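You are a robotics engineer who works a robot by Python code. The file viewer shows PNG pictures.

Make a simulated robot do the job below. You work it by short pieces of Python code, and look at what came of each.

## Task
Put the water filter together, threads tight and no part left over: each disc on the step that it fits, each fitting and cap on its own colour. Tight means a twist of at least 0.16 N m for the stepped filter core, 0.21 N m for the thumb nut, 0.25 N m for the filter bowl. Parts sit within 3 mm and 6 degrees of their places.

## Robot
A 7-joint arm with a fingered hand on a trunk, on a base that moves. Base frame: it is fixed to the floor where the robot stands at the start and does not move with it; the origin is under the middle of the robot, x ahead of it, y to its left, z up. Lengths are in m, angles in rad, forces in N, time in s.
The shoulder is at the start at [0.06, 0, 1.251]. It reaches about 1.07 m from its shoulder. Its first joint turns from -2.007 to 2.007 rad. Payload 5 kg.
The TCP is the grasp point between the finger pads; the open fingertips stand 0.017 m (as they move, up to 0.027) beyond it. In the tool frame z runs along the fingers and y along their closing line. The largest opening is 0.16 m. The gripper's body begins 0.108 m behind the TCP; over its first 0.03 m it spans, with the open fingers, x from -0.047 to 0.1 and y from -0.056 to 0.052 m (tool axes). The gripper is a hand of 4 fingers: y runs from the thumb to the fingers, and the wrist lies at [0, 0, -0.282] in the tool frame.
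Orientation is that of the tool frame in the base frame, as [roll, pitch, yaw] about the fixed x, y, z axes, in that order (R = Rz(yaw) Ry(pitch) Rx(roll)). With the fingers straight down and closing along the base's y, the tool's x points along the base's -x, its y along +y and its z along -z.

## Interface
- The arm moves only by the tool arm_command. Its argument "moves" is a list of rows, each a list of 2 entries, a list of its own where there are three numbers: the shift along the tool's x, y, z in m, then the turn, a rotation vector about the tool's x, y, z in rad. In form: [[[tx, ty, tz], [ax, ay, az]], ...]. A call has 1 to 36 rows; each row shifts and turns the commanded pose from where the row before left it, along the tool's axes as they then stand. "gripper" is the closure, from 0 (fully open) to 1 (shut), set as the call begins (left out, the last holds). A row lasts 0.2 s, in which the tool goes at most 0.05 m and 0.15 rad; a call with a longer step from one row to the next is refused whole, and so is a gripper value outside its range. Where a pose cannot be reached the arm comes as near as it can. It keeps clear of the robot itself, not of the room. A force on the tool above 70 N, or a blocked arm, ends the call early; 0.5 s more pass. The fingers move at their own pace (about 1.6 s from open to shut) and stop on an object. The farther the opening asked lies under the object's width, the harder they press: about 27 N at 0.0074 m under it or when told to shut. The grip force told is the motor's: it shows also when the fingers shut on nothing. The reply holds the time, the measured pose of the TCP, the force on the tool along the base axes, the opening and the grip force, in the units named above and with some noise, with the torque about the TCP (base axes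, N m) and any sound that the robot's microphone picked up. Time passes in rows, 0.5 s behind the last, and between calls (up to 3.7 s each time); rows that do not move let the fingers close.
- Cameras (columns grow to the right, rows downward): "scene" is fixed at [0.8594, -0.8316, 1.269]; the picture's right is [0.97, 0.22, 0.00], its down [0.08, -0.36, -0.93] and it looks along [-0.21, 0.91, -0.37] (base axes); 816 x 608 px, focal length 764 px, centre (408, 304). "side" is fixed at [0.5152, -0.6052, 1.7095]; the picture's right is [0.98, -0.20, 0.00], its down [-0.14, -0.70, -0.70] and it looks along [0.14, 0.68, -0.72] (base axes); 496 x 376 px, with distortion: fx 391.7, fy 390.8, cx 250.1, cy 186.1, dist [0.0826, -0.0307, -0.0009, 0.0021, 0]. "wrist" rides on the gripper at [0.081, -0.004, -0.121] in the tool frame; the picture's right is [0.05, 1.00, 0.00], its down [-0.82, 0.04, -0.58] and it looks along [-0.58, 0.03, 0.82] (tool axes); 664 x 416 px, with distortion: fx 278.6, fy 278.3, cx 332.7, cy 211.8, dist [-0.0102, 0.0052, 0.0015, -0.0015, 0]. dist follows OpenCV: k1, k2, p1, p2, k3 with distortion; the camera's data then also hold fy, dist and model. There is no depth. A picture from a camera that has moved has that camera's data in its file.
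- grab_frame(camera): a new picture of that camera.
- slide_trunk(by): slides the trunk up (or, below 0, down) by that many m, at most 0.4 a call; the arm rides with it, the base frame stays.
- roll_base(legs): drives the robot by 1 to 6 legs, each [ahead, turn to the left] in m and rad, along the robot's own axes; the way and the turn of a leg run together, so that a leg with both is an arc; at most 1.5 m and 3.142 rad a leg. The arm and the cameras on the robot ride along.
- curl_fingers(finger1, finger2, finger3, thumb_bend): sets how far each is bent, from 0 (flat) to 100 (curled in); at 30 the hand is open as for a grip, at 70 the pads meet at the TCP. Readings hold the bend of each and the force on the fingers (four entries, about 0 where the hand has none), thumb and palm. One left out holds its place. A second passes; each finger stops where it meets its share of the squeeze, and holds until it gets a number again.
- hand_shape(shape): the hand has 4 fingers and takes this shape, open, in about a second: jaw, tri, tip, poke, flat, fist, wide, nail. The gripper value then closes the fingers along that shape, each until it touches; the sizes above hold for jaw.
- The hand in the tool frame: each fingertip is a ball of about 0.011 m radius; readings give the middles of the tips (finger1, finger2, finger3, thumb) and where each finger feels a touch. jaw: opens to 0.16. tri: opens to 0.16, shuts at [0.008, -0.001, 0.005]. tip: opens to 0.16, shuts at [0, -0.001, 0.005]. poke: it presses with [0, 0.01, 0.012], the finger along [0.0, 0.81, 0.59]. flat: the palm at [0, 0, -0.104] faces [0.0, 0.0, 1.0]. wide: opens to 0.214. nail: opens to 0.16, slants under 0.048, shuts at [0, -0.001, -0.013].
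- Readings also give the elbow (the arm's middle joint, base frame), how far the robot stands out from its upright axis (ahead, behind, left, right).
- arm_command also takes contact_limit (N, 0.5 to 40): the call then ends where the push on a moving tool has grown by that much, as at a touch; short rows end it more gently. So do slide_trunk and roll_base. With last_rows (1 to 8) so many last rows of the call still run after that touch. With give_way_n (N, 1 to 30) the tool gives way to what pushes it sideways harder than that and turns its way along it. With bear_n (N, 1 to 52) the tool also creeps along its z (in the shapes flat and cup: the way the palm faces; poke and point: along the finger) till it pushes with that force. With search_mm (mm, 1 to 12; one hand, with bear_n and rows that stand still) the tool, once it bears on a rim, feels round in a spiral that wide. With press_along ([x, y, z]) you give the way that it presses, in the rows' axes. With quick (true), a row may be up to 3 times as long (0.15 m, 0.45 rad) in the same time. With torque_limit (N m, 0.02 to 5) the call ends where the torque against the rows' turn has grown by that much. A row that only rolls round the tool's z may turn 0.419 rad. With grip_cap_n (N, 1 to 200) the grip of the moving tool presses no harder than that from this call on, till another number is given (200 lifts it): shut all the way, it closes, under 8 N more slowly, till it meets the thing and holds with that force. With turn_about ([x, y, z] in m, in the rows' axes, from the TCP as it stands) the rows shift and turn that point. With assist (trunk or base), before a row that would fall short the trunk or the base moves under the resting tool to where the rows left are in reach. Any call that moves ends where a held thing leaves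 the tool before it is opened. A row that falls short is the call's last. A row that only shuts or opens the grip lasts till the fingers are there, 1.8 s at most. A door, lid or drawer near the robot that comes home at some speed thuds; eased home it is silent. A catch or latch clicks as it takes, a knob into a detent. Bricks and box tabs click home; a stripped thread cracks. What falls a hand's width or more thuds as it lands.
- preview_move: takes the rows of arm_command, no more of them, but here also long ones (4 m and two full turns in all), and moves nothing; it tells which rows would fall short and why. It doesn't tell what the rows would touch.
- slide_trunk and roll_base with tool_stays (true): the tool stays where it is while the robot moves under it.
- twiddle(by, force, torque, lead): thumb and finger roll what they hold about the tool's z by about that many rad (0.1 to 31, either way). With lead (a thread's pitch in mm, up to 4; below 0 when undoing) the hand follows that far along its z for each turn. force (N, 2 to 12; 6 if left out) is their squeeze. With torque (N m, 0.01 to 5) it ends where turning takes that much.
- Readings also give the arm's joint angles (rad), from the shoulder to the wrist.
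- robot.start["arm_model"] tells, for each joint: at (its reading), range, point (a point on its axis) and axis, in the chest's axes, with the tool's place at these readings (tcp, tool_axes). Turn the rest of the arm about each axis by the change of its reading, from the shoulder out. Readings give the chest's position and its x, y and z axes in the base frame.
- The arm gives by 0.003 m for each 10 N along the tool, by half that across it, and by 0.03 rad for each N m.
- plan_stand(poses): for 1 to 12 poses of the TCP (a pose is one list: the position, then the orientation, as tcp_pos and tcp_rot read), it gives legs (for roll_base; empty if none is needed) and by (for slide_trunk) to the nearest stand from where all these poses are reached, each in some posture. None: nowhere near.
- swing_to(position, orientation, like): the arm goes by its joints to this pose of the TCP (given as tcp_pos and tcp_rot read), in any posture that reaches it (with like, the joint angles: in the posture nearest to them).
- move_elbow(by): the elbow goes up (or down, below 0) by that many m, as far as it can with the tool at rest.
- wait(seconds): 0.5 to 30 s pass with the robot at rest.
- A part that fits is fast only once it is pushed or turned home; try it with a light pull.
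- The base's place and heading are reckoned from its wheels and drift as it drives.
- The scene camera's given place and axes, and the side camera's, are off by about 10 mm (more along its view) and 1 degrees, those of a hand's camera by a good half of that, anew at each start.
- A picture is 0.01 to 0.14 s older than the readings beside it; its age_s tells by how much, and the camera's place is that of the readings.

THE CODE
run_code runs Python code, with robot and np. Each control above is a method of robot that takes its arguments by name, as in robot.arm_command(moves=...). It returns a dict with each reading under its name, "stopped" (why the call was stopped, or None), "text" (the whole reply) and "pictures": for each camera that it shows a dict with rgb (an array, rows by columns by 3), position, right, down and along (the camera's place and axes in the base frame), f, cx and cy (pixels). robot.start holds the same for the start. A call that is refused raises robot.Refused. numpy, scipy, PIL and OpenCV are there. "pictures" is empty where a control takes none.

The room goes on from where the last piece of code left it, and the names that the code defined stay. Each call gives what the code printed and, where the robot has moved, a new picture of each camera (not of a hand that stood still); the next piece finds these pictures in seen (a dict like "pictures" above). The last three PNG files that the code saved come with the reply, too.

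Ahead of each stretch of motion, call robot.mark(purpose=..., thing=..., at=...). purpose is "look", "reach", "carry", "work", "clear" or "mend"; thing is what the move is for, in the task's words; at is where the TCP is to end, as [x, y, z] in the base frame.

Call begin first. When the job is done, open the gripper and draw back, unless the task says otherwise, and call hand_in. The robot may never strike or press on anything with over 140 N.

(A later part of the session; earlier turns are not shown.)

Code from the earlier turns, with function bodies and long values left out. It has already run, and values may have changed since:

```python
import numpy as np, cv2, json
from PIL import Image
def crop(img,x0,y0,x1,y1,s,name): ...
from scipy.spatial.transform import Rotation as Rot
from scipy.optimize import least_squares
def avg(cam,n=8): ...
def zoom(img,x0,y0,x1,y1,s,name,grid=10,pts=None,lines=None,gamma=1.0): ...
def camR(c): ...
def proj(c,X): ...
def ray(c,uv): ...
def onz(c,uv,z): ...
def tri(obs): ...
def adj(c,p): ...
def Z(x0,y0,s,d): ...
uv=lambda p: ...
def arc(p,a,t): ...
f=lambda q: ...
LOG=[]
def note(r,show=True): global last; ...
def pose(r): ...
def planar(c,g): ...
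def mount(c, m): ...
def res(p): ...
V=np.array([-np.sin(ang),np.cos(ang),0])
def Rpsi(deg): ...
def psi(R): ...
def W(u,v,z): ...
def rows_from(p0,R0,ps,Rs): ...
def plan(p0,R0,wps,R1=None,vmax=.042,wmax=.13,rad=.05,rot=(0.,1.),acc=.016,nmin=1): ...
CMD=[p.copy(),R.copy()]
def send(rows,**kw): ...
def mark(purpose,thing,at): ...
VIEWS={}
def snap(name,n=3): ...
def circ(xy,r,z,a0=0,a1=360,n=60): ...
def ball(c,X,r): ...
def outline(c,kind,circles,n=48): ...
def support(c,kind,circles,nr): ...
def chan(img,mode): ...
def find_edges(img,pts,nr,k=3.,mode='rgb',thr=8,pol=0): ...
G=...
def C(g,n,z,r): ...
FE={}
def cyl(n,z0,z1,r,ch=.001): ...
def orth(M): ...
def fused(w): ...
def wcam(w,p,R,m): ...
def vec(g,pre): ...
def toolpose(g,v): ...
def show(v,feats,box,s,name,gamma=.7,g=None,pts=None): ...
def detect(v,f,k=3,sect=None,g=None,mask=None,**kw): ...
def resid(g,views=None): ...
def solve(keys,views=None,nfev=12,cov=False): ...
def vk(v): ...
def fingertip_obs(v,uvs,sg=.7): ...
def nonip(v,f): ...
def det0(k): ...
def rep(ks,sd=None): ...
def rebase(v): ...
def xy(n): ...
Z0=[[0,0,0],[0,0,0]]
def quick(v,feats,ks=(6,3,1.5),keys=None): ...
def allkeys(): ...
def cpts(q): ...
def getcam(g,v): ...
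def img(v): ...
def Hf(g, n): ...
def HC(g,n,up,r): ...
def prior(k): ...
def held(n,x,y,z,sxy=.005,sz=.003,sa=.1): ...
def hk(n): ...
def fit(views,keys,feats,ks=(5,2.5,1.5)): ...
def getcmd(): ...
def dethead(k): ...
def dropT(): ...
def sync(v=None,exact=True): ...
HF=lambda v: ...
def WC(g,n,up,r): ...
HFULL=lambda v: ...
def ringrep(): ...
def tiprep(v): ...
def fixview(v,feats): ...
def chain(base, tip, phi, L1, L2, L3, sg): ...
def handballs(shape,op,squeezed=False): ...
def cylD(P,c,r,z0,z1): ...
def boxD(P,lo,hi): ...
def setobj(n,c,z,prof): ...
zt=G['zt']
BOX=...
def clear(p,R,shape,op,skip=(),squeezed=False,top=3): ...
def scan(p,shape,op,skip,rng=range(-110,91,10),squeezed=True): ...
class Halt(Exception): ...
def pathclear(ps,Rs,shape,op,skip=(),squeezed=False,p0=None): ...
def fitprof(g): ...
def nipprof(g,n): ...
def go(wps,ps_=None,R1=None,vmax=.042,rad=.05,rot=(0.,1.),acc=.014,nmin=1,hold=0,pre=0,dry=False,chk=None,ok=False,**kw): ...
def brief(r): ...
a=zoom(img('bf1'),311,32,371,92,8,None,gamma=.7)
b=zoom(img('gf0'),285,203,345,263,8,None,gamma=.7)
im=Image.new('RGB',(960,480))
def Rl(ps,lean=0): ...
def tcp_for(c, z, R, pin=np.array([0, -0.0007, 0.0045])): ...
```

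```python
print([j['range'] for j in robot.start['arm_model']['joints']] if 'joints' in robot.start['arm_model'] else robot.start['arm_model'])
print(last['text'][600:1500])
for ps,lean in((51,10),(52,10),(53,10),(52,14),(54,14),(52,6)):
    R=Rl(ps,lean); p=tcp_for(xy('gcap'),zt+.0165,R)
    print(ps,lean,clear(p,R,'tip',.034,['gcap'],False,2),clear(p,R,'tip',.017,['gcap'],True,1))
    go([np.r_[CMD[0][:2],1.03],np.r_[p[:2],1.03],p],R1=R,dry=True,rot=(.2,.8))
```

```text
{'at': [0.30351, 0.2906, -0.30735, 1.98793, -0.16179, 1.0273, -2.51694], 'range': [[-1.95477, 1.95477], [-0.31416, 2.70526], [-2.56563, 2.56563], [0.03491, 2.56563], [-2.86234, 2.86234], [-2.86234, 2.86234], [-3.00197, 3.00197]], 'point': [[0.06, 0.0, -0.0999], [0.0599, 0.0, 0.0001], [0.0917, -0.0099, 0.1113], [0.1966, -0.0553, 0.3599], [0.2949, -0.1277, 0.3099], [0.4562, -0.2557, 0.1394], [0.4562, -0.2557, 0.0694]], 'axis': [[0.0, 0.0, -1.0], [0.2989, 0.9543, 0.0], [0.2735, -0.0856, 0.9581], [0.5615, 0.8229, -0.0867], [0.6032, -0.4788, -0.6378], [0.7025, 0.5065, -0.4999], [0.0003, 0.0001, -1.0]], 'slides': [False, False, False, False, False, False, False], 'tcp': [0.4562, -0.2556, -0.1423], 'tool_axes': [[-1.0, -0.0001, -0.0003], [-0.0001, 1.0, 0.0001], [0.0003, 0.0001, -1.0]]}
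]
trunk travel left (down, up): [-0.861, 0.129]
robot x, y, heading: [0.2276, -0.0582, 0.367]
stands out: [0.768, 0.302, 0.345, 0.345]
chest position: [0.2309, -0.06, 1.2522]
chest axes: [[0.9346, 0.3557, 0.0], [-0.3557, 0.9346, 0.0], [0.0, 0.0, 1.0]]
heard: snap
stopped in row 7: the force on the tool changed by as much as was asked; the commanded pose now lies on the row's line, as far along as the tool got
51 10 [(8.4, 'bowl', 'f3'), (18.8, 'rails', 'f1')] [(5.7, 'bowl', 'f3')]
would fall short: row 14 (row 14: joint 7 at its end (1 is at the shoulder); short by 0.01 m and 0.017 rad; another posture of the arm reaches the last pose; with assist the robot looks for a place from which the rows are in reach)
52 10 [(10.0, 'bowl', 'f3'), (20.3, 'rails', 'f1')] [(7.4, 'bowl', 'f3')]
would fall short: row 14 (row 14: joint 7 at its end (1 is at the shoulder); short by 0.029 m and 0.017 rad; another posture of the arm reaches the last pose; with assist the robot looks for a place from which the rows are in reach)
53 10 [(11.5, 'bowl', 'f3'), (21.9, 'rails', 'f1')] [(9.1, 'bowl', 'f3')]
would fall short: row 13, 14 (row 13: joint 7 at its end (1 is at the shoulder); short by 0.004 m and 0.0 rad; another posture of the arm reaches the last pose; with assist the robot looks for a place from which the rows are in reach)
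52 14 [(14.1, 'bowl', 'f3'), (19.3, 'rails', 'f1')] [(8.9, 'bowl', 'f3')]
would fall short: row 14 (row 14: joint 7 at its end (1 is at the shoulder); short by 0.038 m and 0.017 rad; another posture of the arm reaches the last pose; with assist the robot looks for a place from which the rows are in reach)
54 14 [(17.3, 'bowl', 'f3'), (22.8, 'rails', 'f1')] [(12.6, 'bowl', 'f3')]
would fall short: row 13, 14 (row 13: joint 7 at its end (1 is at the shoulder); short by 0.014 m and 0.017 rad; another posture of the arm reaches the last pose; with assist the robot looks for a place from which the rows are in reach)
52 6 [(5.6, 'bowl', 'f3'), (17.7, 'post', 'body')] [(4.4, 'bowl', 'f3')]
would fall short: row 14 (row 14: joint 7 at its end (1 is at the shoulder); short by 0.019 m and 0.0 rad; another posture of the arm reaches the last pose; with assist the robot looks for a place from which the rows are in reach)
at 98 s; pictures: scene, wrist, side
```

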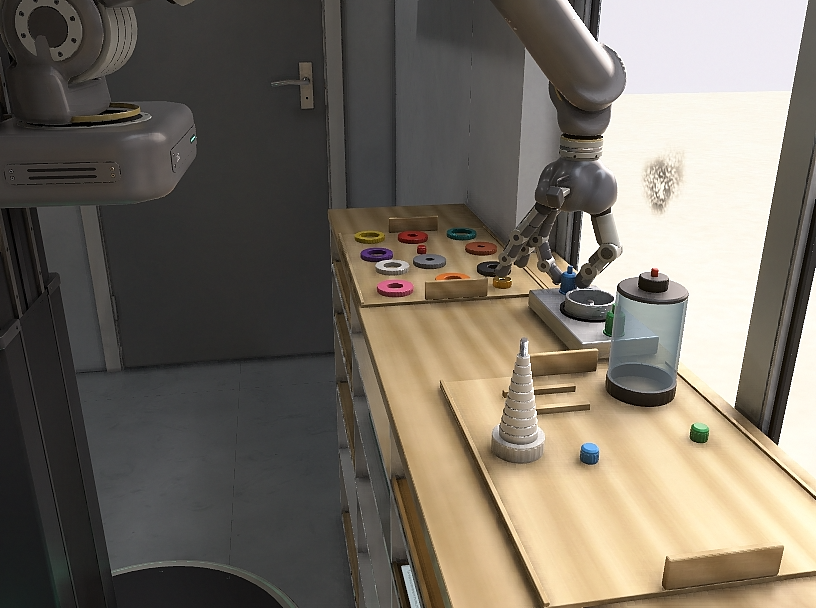

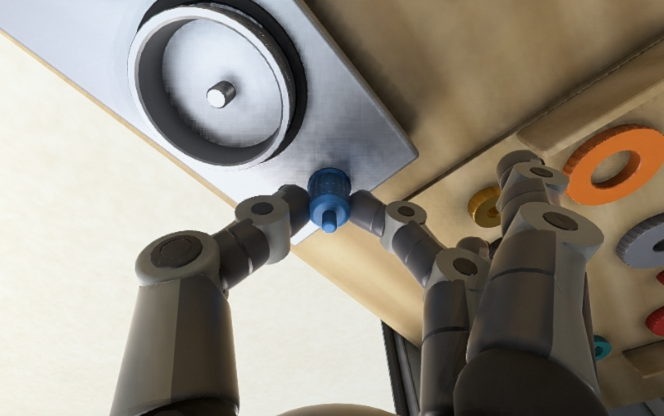

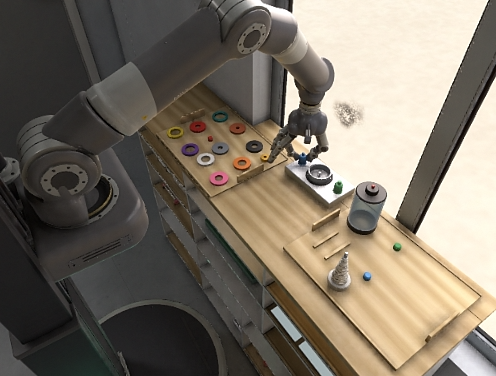

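```python
AM=robot.start['arm_model']
print([k for k in last.keys()])
def FK(q,chest=None):
    P=[np.array(p) for p in AM['point']]; A=[np.array(a)/np.linalg.norm(a) for a in AM['axis']]
    R=np.eye(3); t=np.zeros(3); pts=[]
    for i in range(7):
        pts.append(R@P[i]+t)
        Ri=Rot.from_rotvec(A[i]*(q[i]-AM['at'][i])).as_matrix()
        t=R@(P[i]-Ri@P[i])+t; R=R@Ri
    cp=np.array(last['chest position'] if 'chest position' in last else last['chest_position']); cR=np.array(last['chest axes'] if 'chest axes' in last else last['chest_axes']).T
    return cp+cR@(R@np.array(AM['tcp'])+t), cR@R@np.array(AM['tool_axes']).T, [cp+cR@p for p in pts]
q0=np.array(last['joint angles'] if 'joint angles' in last else last['joint_angles']); print(FK(q0)[0],FK(q0)[2][3])
def IK(p,R,q3,q0):
    def f(q):
        a,b,_=FK(q); return np.r_[a-p,.3*Rot.from_matrix(b.T@R).as_rotvec(),.1*(q[2]-q3)]
    s=least_squares(f,q0); return s.x,s.cost
R=Rl(56,10); p=tcp_for(xy('gcap'),zt+.0165,R)
for q3 in(-.3,0,.2,.35,.5,.7,.9):
    q,c=IK(p,R,q3,q0); print(q.round(2),FK(q)[2][3].round(3),c<1e-8)
for L in LOG:
    pass
print([(round(L['clock']),np.round(L['joint angles'] if 'joint angles' in L else L['joint_angles'],2).tolist()) for L in LOG[-14:]])
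```

```text
['stopped', 'text', 'clock', 'tcp_pos', 'tcp_rot', 'contact_force', 'moment', 'opening', 'grasp_force', 'shape', 'bend', 'finger forces', 'fingertips', 'touch', 'joint angles', 'elbow', "joints allow a turn about the tool's z of", 'trunk travel left (down, up)', 'robot x, y, heading', 'stands out', 'chest position', 'chest axes', 'heard', 'stopped in row 7', 'pictures']
[0.8538 0.2675 0.8939] [0.6203 0.065  1.4234]
[ 0.36  1.25 -0.3   0.98  0.24  1.17 -3.71] [ 0.666 -0.048  1.339] True
[ 0.5   1.23 -0.    0.98 -0.08  1.11 -3.54] [ 0.661 -0.09   1.345] True
[ 0.59  1.24  0.2   0.98 -0.31  1.1  -3.43] [ 0.657 -0.117  1.343] True
[ 0.66  1.25  0.35  0.98 -0.49  1.1  -3.35] [ 0.653 -0.138  1.337] True
[ 0.73  1.28  0.5   0.98 -0.68  1.13 -3.28] [ 0.649 -0.157  1.329] True
[ 0.81  1.34  0.7   0.98 -0.93  1.18 -3.19] [ 0.643 -0.182  1.312] True
[ 0.88  1.41  0.9   0.98 -1.19  1.26 -3.13] [ 0.637 -0.203  1.29 ] True
[(74, [0.63, 1.07, 0.21, 1.19, -0.52, 1.06, -2.91]), (75, [0.62, 1.14, 0.21, 1.16, -0.52, 1.01, -2.89]), (76, [0.62, 1.14, 0.21, 1.16, -0.52, 1.01, -2.89]), (80, [0.3, 0.99, 0.29, 1.36, -0.58, 0.98, -2.73]), (80, [0.32, 1.0, 0.31, 1.36, -0.57, 0.96, -2.74]), (83, [0.32, 1.03, 0.3, 1.35, -0.57, 0.95, -2.73]), (84, [0.32, 1.03, 0.3, 1.35, -0.57, 0.95, -2.73]), (86, [0.32, 1.03, 0.3, 1.35, -0.57, 0.95, -2.73]), (89, [0.64, 0.97, 0.31, 1.43, -0.6, 0.94, -2.89]), (90, [0.63, 1.04, 0.29, 1.4, -0.61, 0.88, -2.86]), (91, [0.63, 1.04, 0.29, 1.4, -0.61, 0.88, -2.86]), (95, [0.1, 0.98, 0.35, 1.4, -0.65, 0.97, -2.31]), (96, [0.11, 0.99, 0.36, 1.41, -0.64, 0.95, -2.3]), (98, [0.1, 1.02, 0.35, 1.4, -0.65, 0.93, -2.3])]
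at 98 s; pictures: none, as the robot has not moved
```

```python
def Rl(ps,lean=0,lx=0): return Rpsi(ps)@Rot.from_rotvec([np.radians(lx),0,0]).as_matrix()@Rot.from_rotvec([0,np.radians(-lean),0]).as_matrix()
print((Rl(0,0,5)@[0,0,-1])@V)
def lowest(p,R,shape,op,sq=False):
    B,nm=handballs(shape,op,sq); z=(p+B[:,:3]@R.T)[:,2]-B[:,3]-zt; return {n:round(float(min(z[[m==n for m in nm]]))*1e3,1) for n in('th','f1','f2','f3')}
for ps in(0,5,10):
    for lx in(0,-5,-8,-12):
        R=Rl(ps,0,lx); p=tcp_for(xy('gcap'),zt+.0165,R)
        print(ps,lx,clear(p,R,'jaw',.028,['gcap'],False,2),lowest(p,R,'jaw',.028),lowest(p,R,'jaw',.017))
for ps,lean in((46,15),(48,15),(49,15),(48,20),(46,22)):
    R=Rl(ps,lean); p=tcp_for(xy('gcap'),zt+.0165,R)
    print(ps,lean,clear(p,R,'tip',.03,['gcap'],False,2),clear(p,R,'tip',.017,['gcap'],True,1),lowest(p,R,'tip',.017))
    go([np.r_[CMD[0][:2],1.03],np.r_[p[:2],1.03],p],R1=R,dry=True,rot=(.2,.8))
```

```text
0.08715574274765817
0 0 [(-2.7, 'bowl', 'f2'), (14.4, 'post', 'box')] {'th': 1.6, 'f1': 4.0, 'f2': 2.8, 'f3': 4.0} {'th': 1.5, 'f1': 4.0, 'f2': 2.8, 'f3': 4.0}
0 -5 [(2.7, 'bowl', 'f2'), (14.4, 'post', 'box')] {'th': -1.0, 'f1': 6.2, 'f2': 5.2, 'f3': 6.2} {'th': -0.5, 'f1': 5.8, 'f2': 4.7, 'f3': 5.8}
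0 -8 [(6.1, 'bowl', 'f2'), (14.4, 'post', 'box')] {'th': -2.4, 'f1': 7.6, 'f2': 6.7, 'f3': 7.6} {'th': -1.7, 'f1': 6.8, 'f2': 5.8, 'f3': 6.8}
0 -12 [(11.0, 'bowl', 'f2'), (14.4, 'post', 'box')] {'th': -4.3, 'f1': 9.4, 'f2': 8.6, 'f3': 9.4} {'th': -3.1, 'f1': 8.2, 'f2': 7.4, 'f3': 8.2}
5 0 [(-3.3, 'bowl', 'f2'), (14.4, 'post', 'wrist')] {'th': 1.6, 'f1': 4.0, 'f2': 2.8, 'f3': 4.0} {'th': 1.5, 'f1': 4.0, 'f2': 2.8, 'f3': 4.0}
5 -5 [(2.2, 'bowl', 'f2'), (13.6, 'post', 'wrist')] {'th': -1.0, 'f1': 6.2, 'f2': 5.2, 'f3': 6.2} {'th': -0.5, 'f1': 5.8, 'f2': 4.7, 'f3': 5.8}
5 -8 [(5.7, 'bowl', 'f2'), (15.2, 'post', 'box')] {'th': -2.4, 'f1': 7.6, 'f2': 6.7, 'f3': 7.6} {'th': -1.7, 'f1': 6.8, 'f2': 5.8, 'f3': 6.8}
5 -12 [(10.6, 'bowl', 'f2'), (14.2, 'post', 'box')] {'th': -4.3, 'f1': 9.4, 'f2': 8.6, 'f3': 9.4} {'th': -3.1, 'f1': 8.2, 'f2': 7.4, 'f3': 8.2}
10 0 [(-2.9, 'bowl', 'f2'), (14.5, 'post', 'wrist')] {'th': 1.6, 'f1': 4.0, 'f2': 2.8, 'f3': 4.0} {'th': 1.5, 'f1': 4.0, 'f2': 2.8, 'f3': 4.0}
10 -5 [(2.5, 'bowl', 'f2'), (11.4, 'post', 'wrist')] {'th': -1.0, 'f1': 6.2, 'f2': 5.2, 'f3': 6.2} {'th': -0.5, 'f1': 5.8, 'f2': 4.7, 'f3': 5.8}
10 -8 [(6.0, 'bowl', 'f2'), (13.1, 'post', 'wrist')] {'th': -2.4, 'f1': 7.6, 'f2': 6.7, 'f3': 7.6} {'th': -1.7, 'f1': 6.8, 'f2': 5.8, 'f3': 6.8}
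10 -12 [(10.8, 'bowl', 'f2'), (14.4, 'post', 'box')] {'th': -4.3, 'f1': 9.4, 'f2': 8.6, 'f3': 9.4} {'th': -3.1, 'f1': 8.2, 'f2': 7.4, 'f3': 8.2}
46 15 [(4.8, 'bowl', 'f3'), (10.5, 'rails', 'f1')] [(-2.1, 'bowl', 'f3')] {'th': 0.6, 'f1': 14.6, 'f2': 3.2, 'f3': 30.2}
every row is in reach
48 15 [(8.4, 'bowl', 'f3'), (12.9, 'rails', 'f1')] [(1.7, 'bowl', 'f3')] {'th': 0.6, 'f1': 14.6, 'f2': 3.2, 'f3': 30.2}
every row is in reach
49 15 [(10.0, 'bowl', 'f3'), (14.4, 'rails', 'f1')] [(3.5, 'bowl', 'f3')] {'th': 0.6, 'f1': 14.6, 'f2': 3.2, 'f3': 30.2}
every row is in reach
48 20 [(11.2, 'rails', 'f1'), (12.6, 'bowl', 'f3')] [(2.6, 'bowl', 'f3')] {'th': 0.5, 'f1': 11.7, 'f2': 3.4, 'f3': 32.2}
every row is in reach
46 22 [(7.6, 'rails', 'f1'), (10.5, 'bowl', 'f3')] [(-0.6, 'bowl', 'f3')] {'th': 0.5, 'f1': 10.5, 'f2': 3.6, 'f3': 33.0}
every row is in reach
at 98 s; pictures: scene, wrist, side
```

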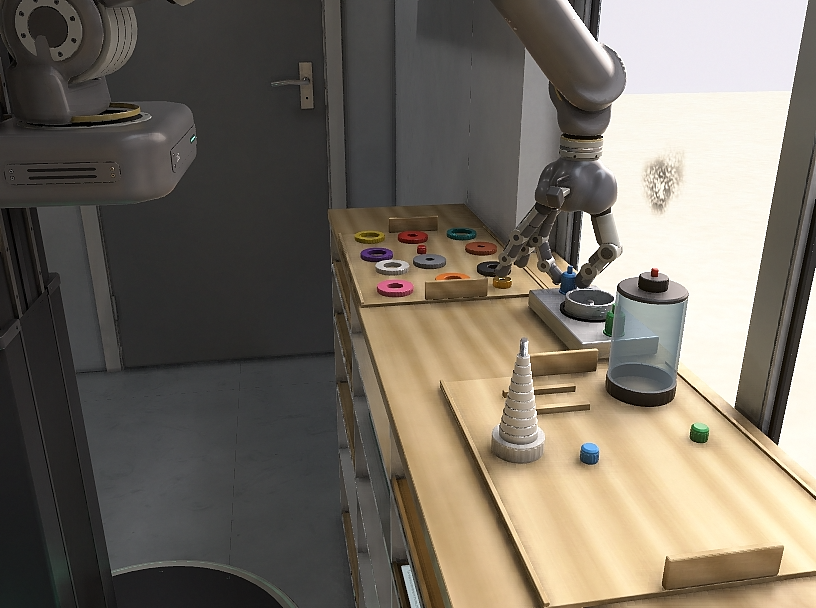

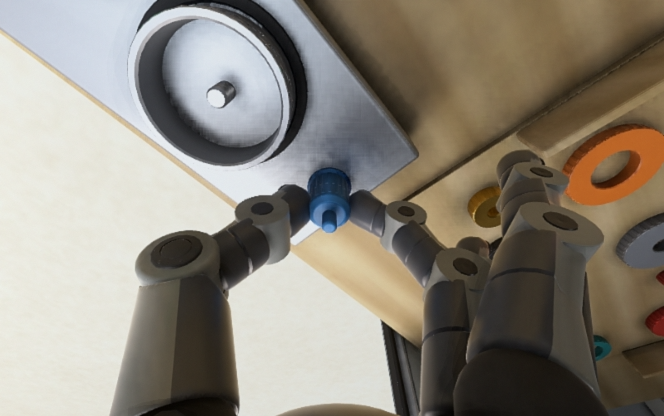

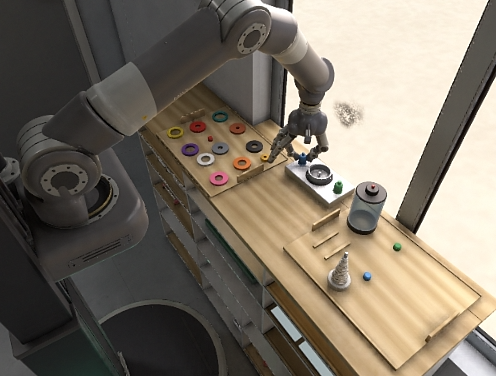

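```python
Rg=Rl(49,15); pg=tcp_for(xy('gcap'),zt+.017,Rg)
hov=pg+np.array([0,0,.024])+Rg[:,0]*[1,1,0]*.004
top=np.r_[(pg+Rg[:,0]*.022)[:2],1.035]
wp=[np.r_[CMD[0][:2],1.035],top,hov]
go(wp,R1=Rg,rot=(.15,.7),dry=True,chk=('tip',.032,['bfit','bport','gcap'],False))
```

```text
18 rows; clearance [(9.1, 'plate', 'th', 1), (13.8, 'bowl', 'f3', 18), (15.9, 'collar', 'th', 1), (16.1, 'post', 'th', 11)]
every row is in reach
at 98 s; pictures: scene, wrist, side
```

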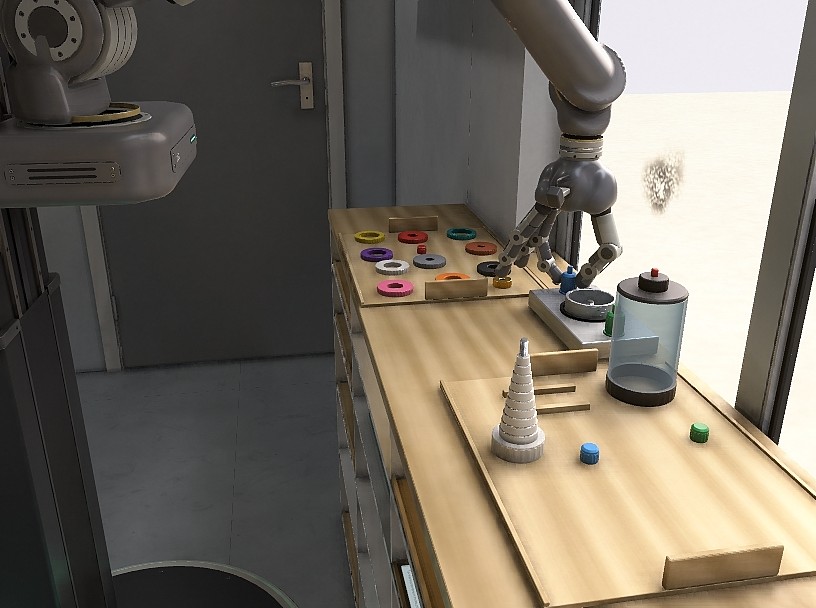

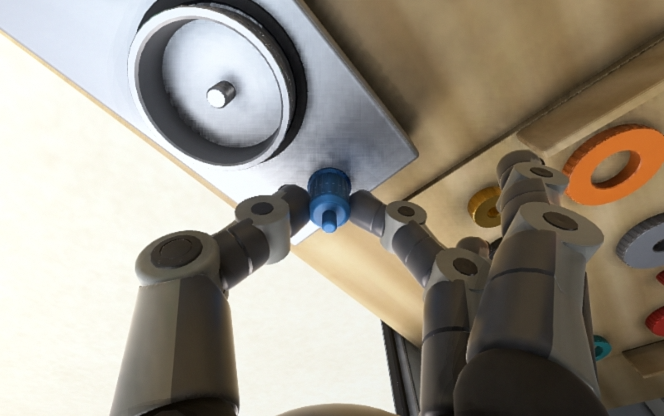

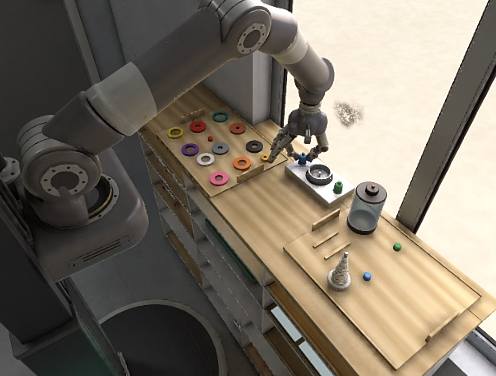

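```python
mark('clear','blue fitting',CMD[0])
send([Z0],gripper=1-.033/.16)
mark('reach','green cap',pg)
r=go(wp,R1=Rg,rot=(.15,.7),chk=('tip',.033,['bfit','bport','gcap'],False))
snap('gc0'); print(last['joint angles'])
print(FE['gcap'],[k for k in G if 'cap' in k])
show('gc0',['gcap','bcap','bowl_sk','core_f'],(0,0,664,416),2,'a.png')
```

```text
t 99.3 stop:  | tcp [0.8518 0.2673 0.8916] uv [ 0.8855 -0.1133] psi 45.1 tilt [-0.0061  0.014 ] | d_cmd [-0.2 -0.9 -0.7]
   F [-1.1, -0.2, 1.1] M [-0.04, -0.01, 0.01] open 0.032 grip 0.0 ff [0.1, 0.0, 0.0, 0.0, 0.0, 0.0] j7 -2.293
   tips [[0.0307, 0.1144, -0.0061], [-0.0004, 0.0259, 0.0061], [-0.0298, 0.1134, -0.006], [-0.0005, -0.0279, 0.0038]] {'mean force': [0.75, -0.24, 0.79]}
18 rows; clearance [(9.1, 'plate', 'th', 1), (13.8, 'bowl', 'f3', 18), (15.7, 'collar', 'th', 1), (15.9, 'post', 'th', 11)]
every row is in reach
t 102.9 stop:  | tcp [ 0.9974 -0.098   1.0152] uv [ 0.8651 -0.506 ] psi 48.9 tilt [0.0702 0.2513] | d_cmd [ -7.6  -6.7 123.4]
   F [0.1, -0.5, -0.1] M [-0.04, 0.0, -0.02] open 0.0327 grip 0.1 ff [0.0, 0.1, 0.0, 0.0, 0.1, 0.0] j7 -3.019
   tips [[0.0304, 0.1233, -0.013], [-0.0004, 0.0259, 0.0061], [-0.0302, 0.1256, -0.015], [0.0001, -0.0287, 0.0043]] {'out of reach, approached as far as the arm can': 'row 14 (row 14: joint 7 at its end (1 is at the shoulder); short by 0.004 m and 0.0 rad)'}
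[1.096, 1.389, 1.367, 1.107, -1.562, 1.58, -3.019]
('hull', <function cyl.<locals>.<lambda> at 0x7f70de4c79c0>, {'mode': 'chroma', 'thr': 5}) ['cap_r', 'cap_h', 'rcap_r', 'rcap_h', 'rcap_x', 'rcap_y', 'bcap_x', 'bcap_y', 'gcap_x', 'gcap_y']
at 103 s; pictures: scene, wrist, side, a.png
```

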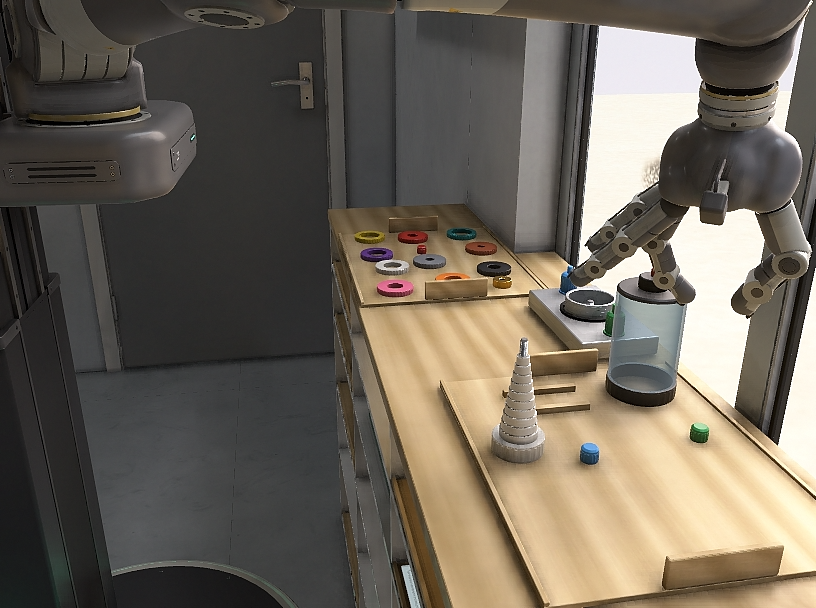

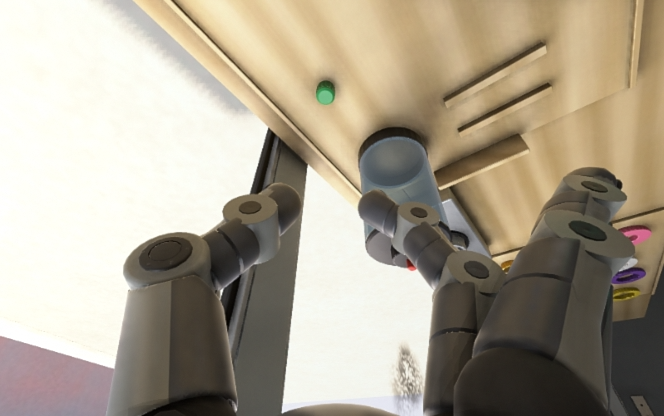

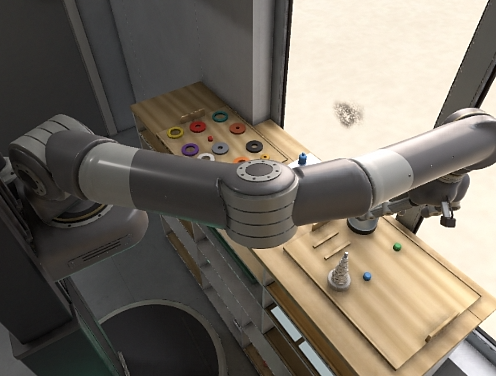

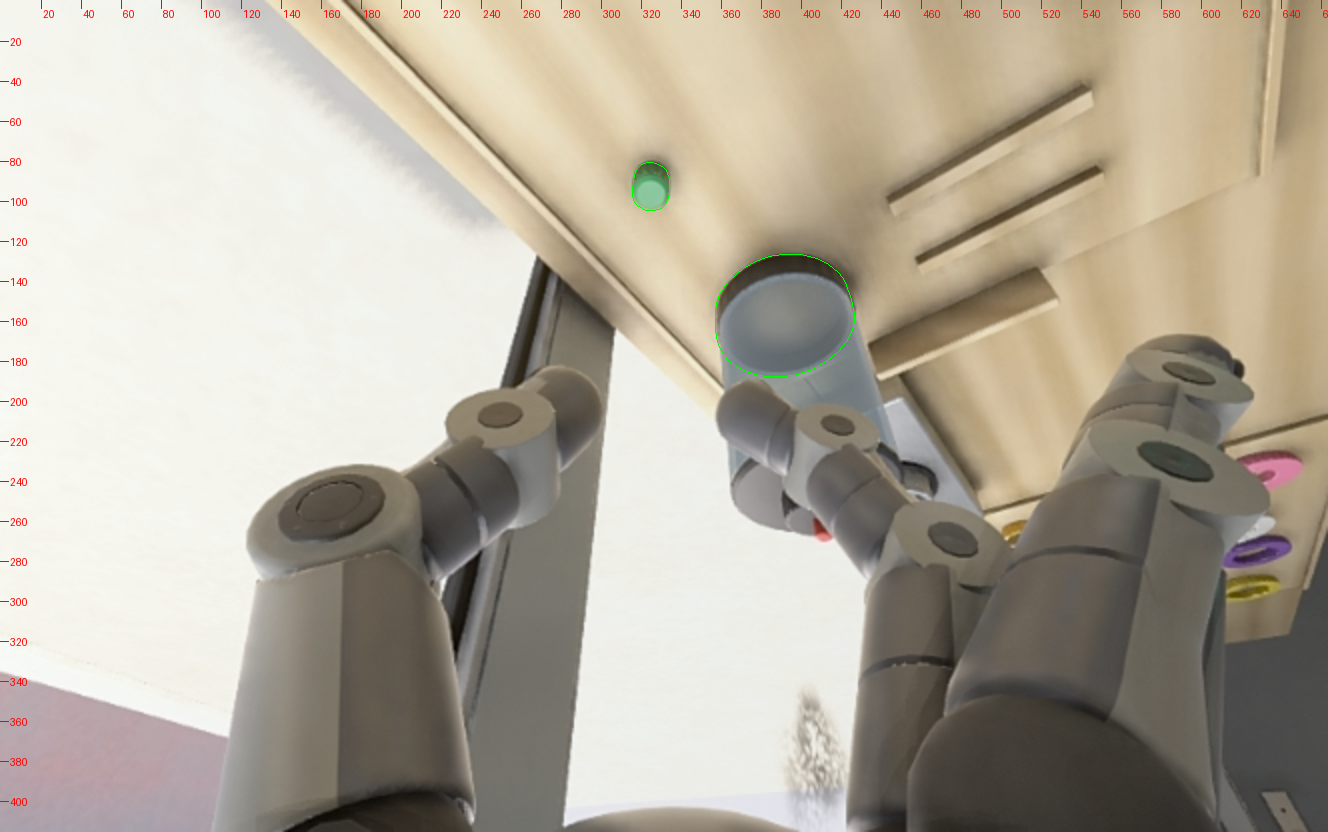

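```python
CMD[:]=getcmd(); VIEWS['gc0']['cmd']=(CMD[0].copy(),CMD[1].copy()); VIEWS['gc0'].pop('fz',None); print(CMD[0]-pose(last)[0])
q0=np.array(last['joint angles'])
for ps,lean in((44,15),(46,15),(47,15),(48,15),(46,20),(47,20),(48,20),(48,10),(50,10)):
    R=Rl(ps,lean); p=tcp_for(xy('gcap'),zt+.017,R)
    js=[IK(p,R,q3,q0)[0][6].round(3) for q3 in(.8,1.,1.2,1.37,1.6)]
    print(ps,lean,js,clear(p,R,'tip',.033,['gcap'],False,1),clear(p,R,'tip',.017,['gcap'],True,1))
    go([p+[0,0,.024]+R[:,0]*[.004,.004,0],p],R1=R,dry=True,rot=(0,.4))
```

```text
[ 0.0008  0.0002 -0.0002]
44 15 [np.float64(-2.957), np.float64(-2.893), np.float64(-2.864), np.float64(-2.869), np.float64(-2.916)] [(1.3, 'bowl', 'f3')] [(-5.8, 'bowl', 'f3')]
every row is in reach
46 15 [np.float64(-3.005), np.float64(-2.942), np.float64(-2.914), np.float64(-2.918), np.float64(-2.963)] [(4.8, 'bowl', 'f3')] [(-2.1, 'bowl', 'f3')]
every row is in reach
47 15 [np.float64(-3.029), np.float64(-2.967), np.float64(-2.939), np.float64(-2.942), np.float64(-2.987)] [(6.6, 'bowl', 'f3')] [(-0.2, 'bowl', 'f3')]
every row is in reach
48 15 [np.float64(-3.053), np.float64(-2.992), np.float64(-2.963), np.float64(-2.967), np.float64(-3.011)] [(8.4, 'bowl', 'f3')] [(1.7, 'bowl', 'f3')]
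every row is in reach
46 20 [np.float64(-3.082), np.float64(-3.003), np.float64(-2.96), np.float64(-2.953), np.float64(-2.986)] [(8.8, 'rails', 'f1')] [(-1.1, 'bowl', 'f3')]
every row is in reach
47 20 [np.float64(-3.107), np.float64(-3.029), np.float64(-2.986), np.float64(-2.979), np.float64(-3.011)] [(10.1, 'rails', 'f1')] [(0.8, 'bowl', 'f3')]
every row is in reach
48 20 [np.float64(-3.132), np.float64(-3.056), np.float64(-3.013), np.float64(-3.006), np.float64(-3.037)] [(11.6, 'rails', 'f1')] [(2.6, 'bowl', 'f3')]
every row is in reach
48 10 [np.float64(-2.989), np.float64(-2.942), np.float64(-2.927), np.float64(-2.941), np.float64(-2.996)] [(3.6, 'bowl', 'f3')] [(0.4, 'bowl', 'f3')]
every row is in reach
50 10 [np.float64(-3.033), np.float64(-2.987), np.float64(-2.972), np.float64(-2.985), np.float64(-3.04)] [(6.8, 'bowl', 'f3')] [(4.0, 'bowl', 'f3')]
every row is in reach
at 103 s; pictures: scene, wrist, side
```

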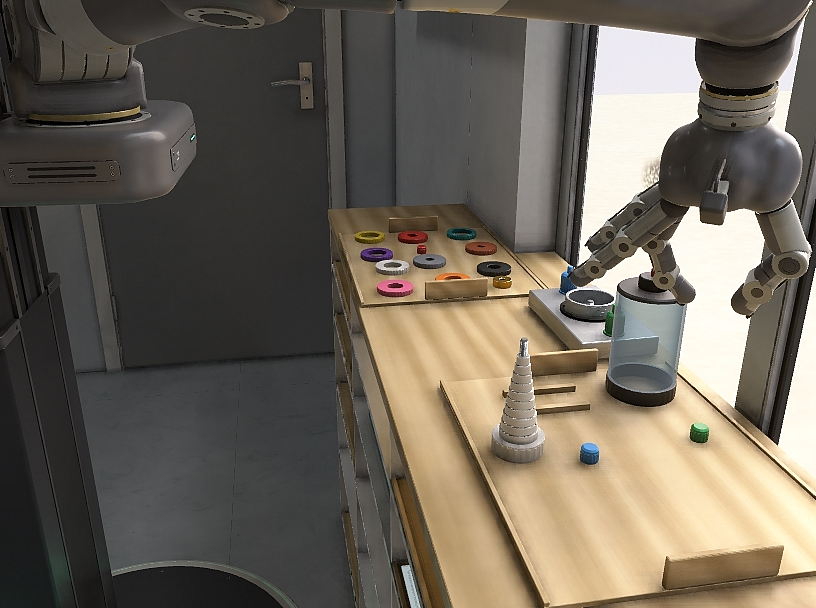

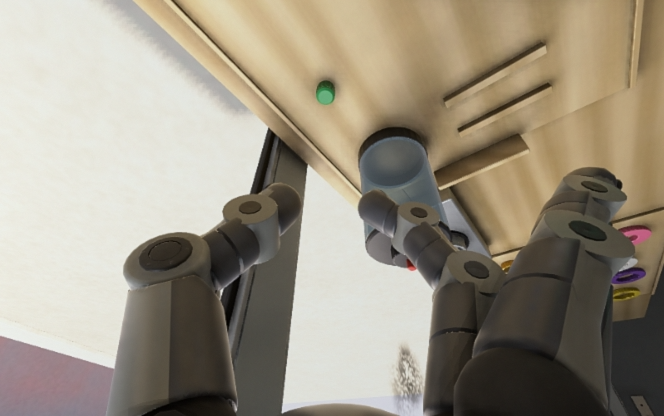

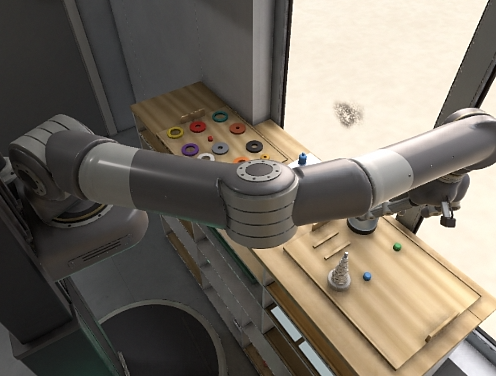

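```python
def send(rows,**kw):
    r=note(robot.arm_command(moves=rows,**kw),False)
    for t,a in rows:
        CMD[0]=CMD[0]+CMD[1]@np.array(t); CMD[1]=CMD[1]@Rot.from_rotvec(a).as_matrix()
    brief(r)
    short=[k for k in r if 'out of reach' in k]
    if r['stopped'] or 'bear_n' in kw or 'give_way_n' in kw or short:
        CMD[0],CMD[1]=pose(r)
    if short: raise Halt(r[short[0]])
    return r
Rg=Rl(48,15); pg=tcp_for(xy('gcap'),zt+.017,Rg)
hov=pg+np.array([0,0,.02])+Rg[:,0]*[.003,.003,0]
r=go([hov],R1=Rg,rot=(0,.4),chk=('tip',.033,['gcap'],False))
snap('gc1'); print(last['joint angles'])
o=fit(['gc1'],vk('gc1'),[('gc1','gcap'),('gc1','bowl_sk',[(170,330)])])
p,R=toolpose(G,'gc1'); print(o[:2],(p-CMD[0])*1e3,(p-pose(last)[0])*1e3,Rot.from_matrix(CMD[1].T@R).as_rotvec())
print('cap in tool',R.T@(np.r_[xy('gcap'),zt]-p)*1e3)
show('gc1',['gcap','bowl_sk'],(200,80,640,400),3,'a.png')
```

```text
6 rows; clearance [(11.2, 'bowl', 'f3', 6), (31.3, 'rails', 'f1', 6), (38.3, 'post', 'th', 6), (40.0, 'pane', 'th', 6)]
every row is in reach
t 104.6 stop:  | tcp [ 1.0052 -0.0902  0.8875] uv [ 0.8754 -0.5022] psi 48.2 tilt [0.0735 0.2504] | d_cmd [ 0.   0.1 -0.3]
   F [-0.1, -0.2, -0.5] M [-0.03, 0.01, -0.02] open 0.0327 grip 0.0 ff [0.1, 0.0, 0.0, 0.0, 0.0, 0.0] j7 -2.965
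   tips [[0.0304, 0.1233, -0.013], [-0.0004, 0.0259, 0.0061], [-0.0302, 0.1256, -0.015], [0.0001, -0.0287, 0.0043]] {}
[1.049, 1.56, 1.3, 1.051, -1.602, 1.412, -2.965]
(np.float64(17.914023364441597), 67) [-1.3186 -0.2048 -0.6653] [-1.3217 -0.3256 -0.3578] [-0.0041  0.0001 -0.001 ]
cap in tool [ 6.0375 -2.0586 40.4908]
at 105 s; pictures: scene, wrist, side, a.png
```

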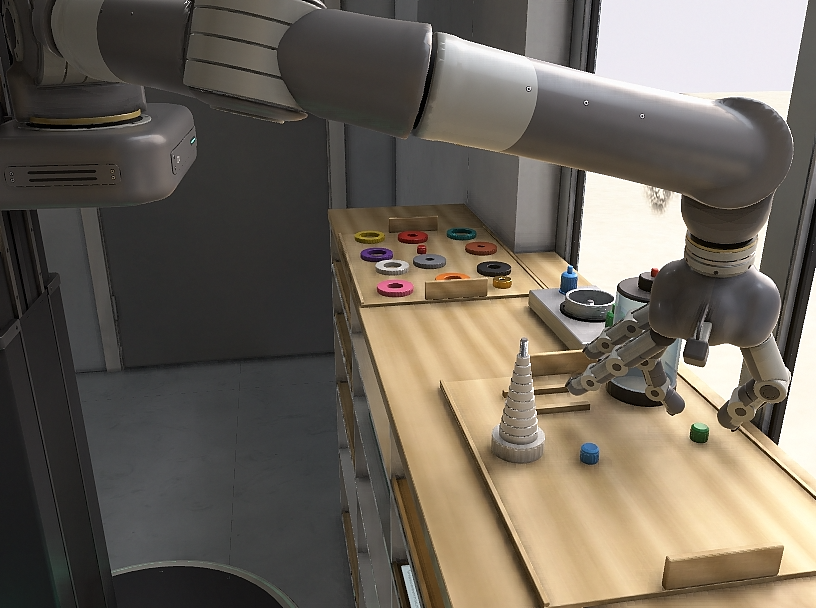

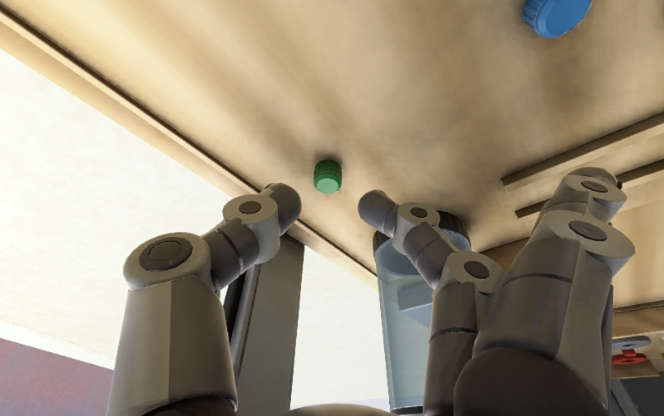

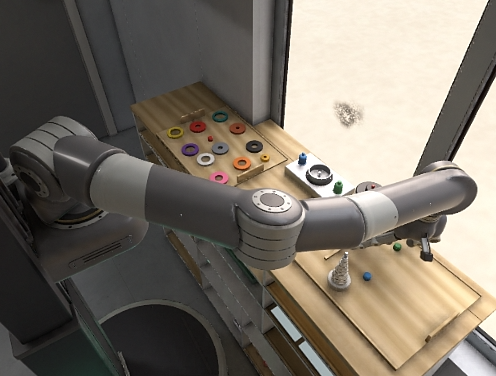

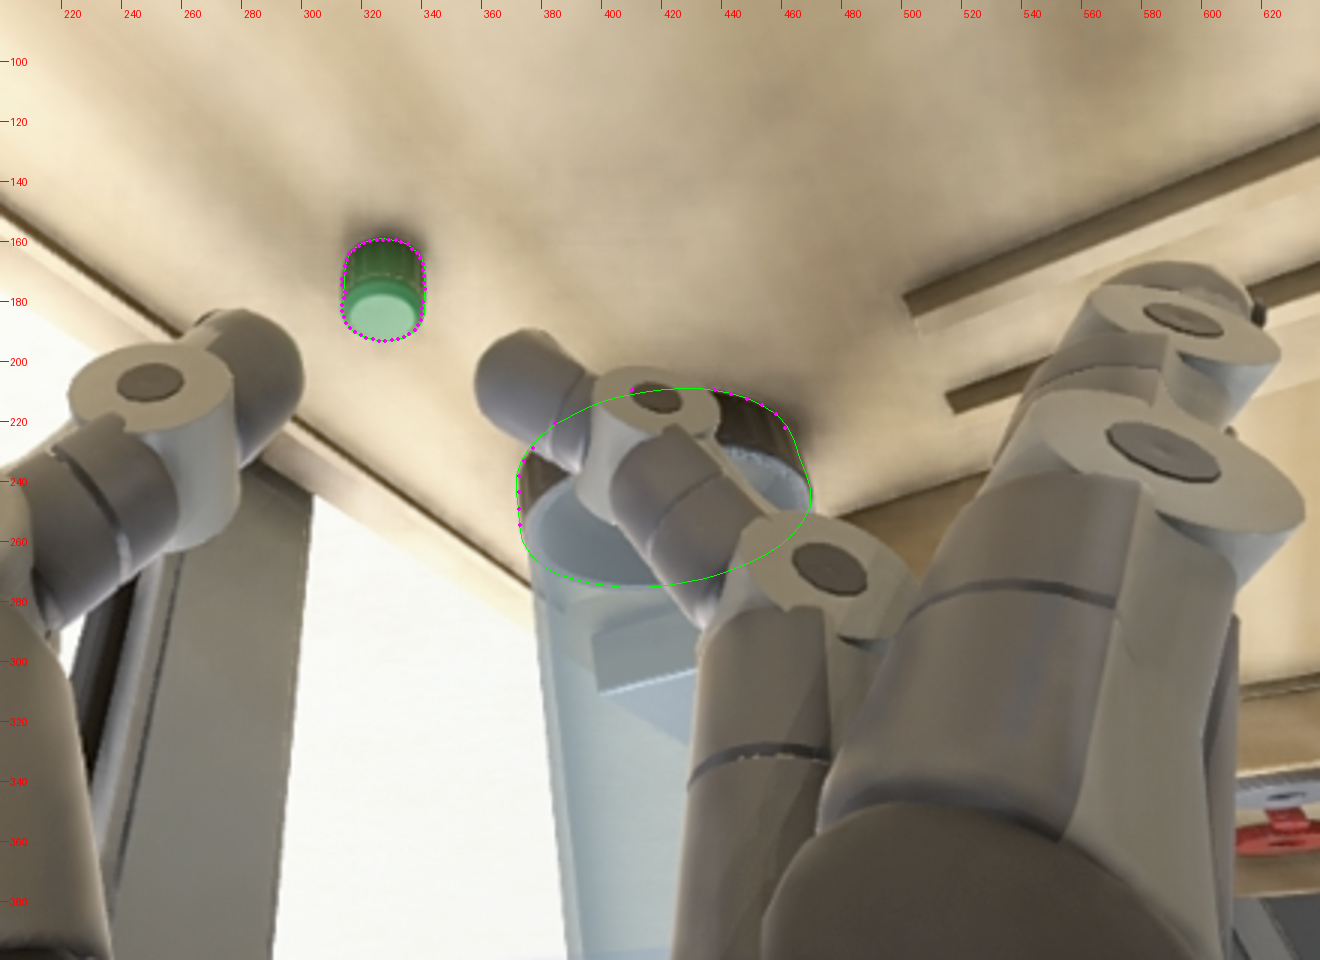

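```python
CMD[0]=CMD[0]+np.r_[(p-CMD[0])[:2],-.0004]
r=go([pg+[0,0,.008],pg],acc=.008,rad=.006,nmin=3,chk=('tip',.033,['gcap'],False))
snap('gc2')
o=fit(['gc2'],vk('gc2'),[('gc2','gcap')])
p,R=toolpose(G,'gc2'); print(o[:2],(p-CMD[0])*1e3,(p-pose(last)[0])*1e3,Rot.from_matrix(CMD[1].T@R).as_rotvec())
print('cap pinch pt in tool',R.T@(np.r_[xy('gcap'),zt+.017]-p)*1e3, lowest(p,R,'tip',.017))
show('gc2',['gcap','bowl_sk'],(240,140,420,280),6,'a.png')
```

```text
3 rows; clearance [(8.4, 'bowl', 'f3', 3), (13.3, 'rails', 'f1', 3), (35.6, 'post', 'th', 3), (38.0, 'pane', 'th', 3)]
every row is in reach
t 105.5 stop:  | tcp [ 1.0071 -0.0869  0.8681] uv [ 0.8785 -0.5   ] psi 48.2 tilt [0.0735 0.2504] | d_cmd [1.  0.7 0.3]
   F [1.2, -0.8, -0.4] M [-0.03, 0.0, 0.02] open 0.0327 grip 0.1 ff [0.1, 0.0, 0.0, 0.0, 0.1, 0.0] j7 -2.971
   tips [[0.0304, 0.1233, -0.013], [-0.0004, 0.0259, 0.0061], [-0.0302, 0.1256, -0.015], [0.0001, -0.0287, 0.0043]] {}
(np.float64(5.186942288774717), 54) [0.4439 0.8488 0.3814] [-0.5981  0.1949  0.0889] [-0.0042 -0.0008 -0.0015]
cap pinch pt in tool [ 1.0136 -0.5463  4.6214] {'th': 1.4, 'f1': 15.9, 'f2': 4.1, 'f3': 31.5}
at 106 s; pictures: scene, wrist, side, a.png
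```

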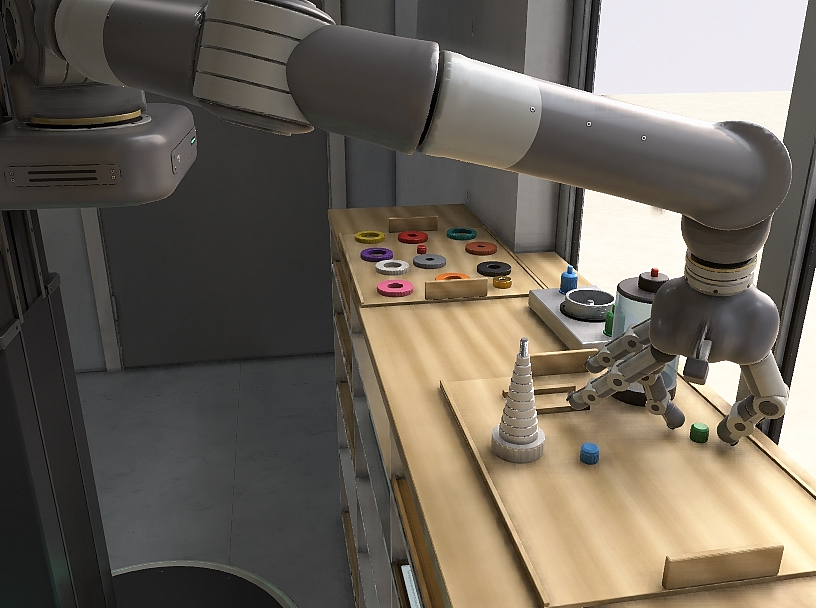

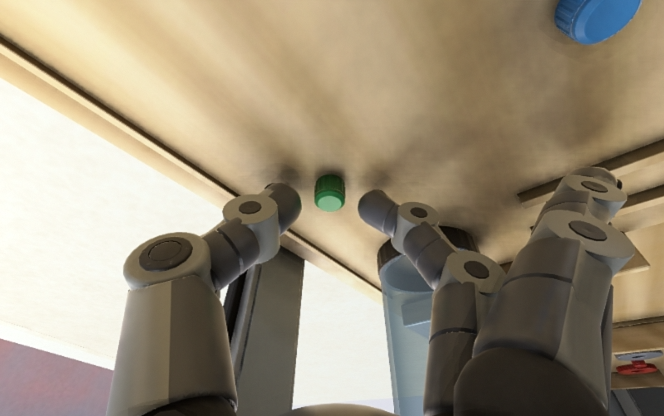

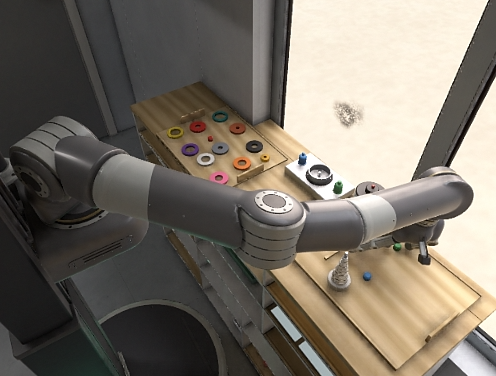

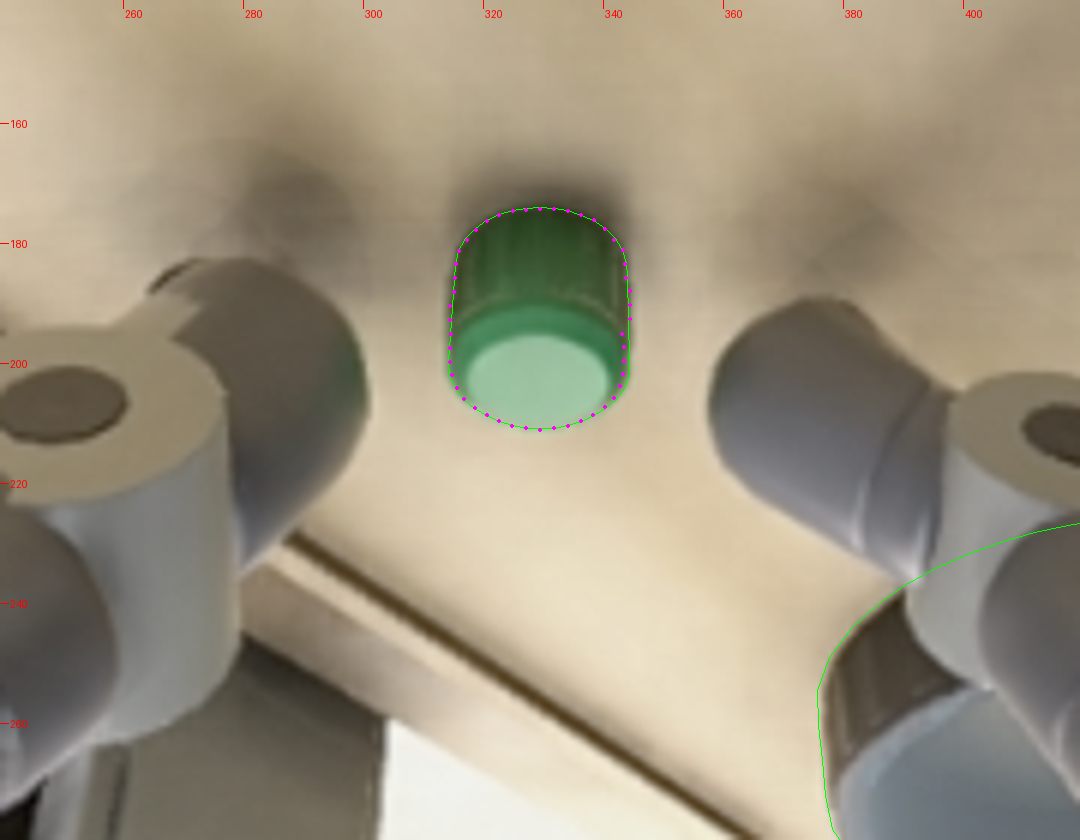

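```python
for ps in range(-60,61,10):
    R_=Rl(ps,15); p_=tcp_for(xy('gport'),G['zh']+.029+.017,R_)
    print(ps,clear(p_,R_,'tip',.033,['gfit','gport'],True,3))
a,_=avg('scene',4); zoom(a['rgb'],650,390,770,460,9,'a.png',gamma=.7)
```

```text
-60 [(-37.4, 'pane', 'f3'), (29.6, 'collar', 'f2'), (30.2, 'plate', 'th')]
-50 [(-28.4, 'pane', 'f3'), (23.4, 'collar', 'f1'), (30.2, 'plate', 'th')]
-40 [(-16.1, 'pane', 'f3'), (13.7, 'collar', 'f1'), (19.8, 'bowl', 'th')]
-30 [(-0.7, 'pane', 'f3'), (7.5, 'bowl', 'th'), (8.5, 'collar', 'f1')]
-20 [(-3.1, 'bowl', 'th'), (7.9, 'collar', 'f1'), (17.2, 'pane', 'f3')]
-10 [(-10.3, 'bowl', 'th'), (7.9, 'collar', 'f1'), (17.8, 'bfit', 'f1')]
0 [(-14.0, 'bowl', 'th'), (8.6, 'collar', 'f1'), (30.6, 'plate', 'f1')]
10 [(-13.2, 'bowl', 'th'), (14.0, 'collar', 'f1'), (28.5, 'bfit', 'f3')]
20 [(-7.1, 'bowl', 'th'), (16.7, 'collar', 'f2'), (31.8, 'plate', 'f1')]
30 [(3.2, 'bowl', 'th'), (18.6, 'collar', 'f2'), (31.5, 'plate', 'th')]
40 [(15.6, 'bowl', 'th'), (21.2, 'collar', 'f2'), (30.8, 'plate', 'th')]
50 [(24.5, 'collar', 'f2'), (27.5, 'pane', 'th'), (27.7, 'bowl', 'th')]
60 [(17.8, 'bowl', 'cam'), (18.6, 'pane', 'th'), (28.4, 'collar', 'f2')]
at 106 s; pictures: a.png
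```

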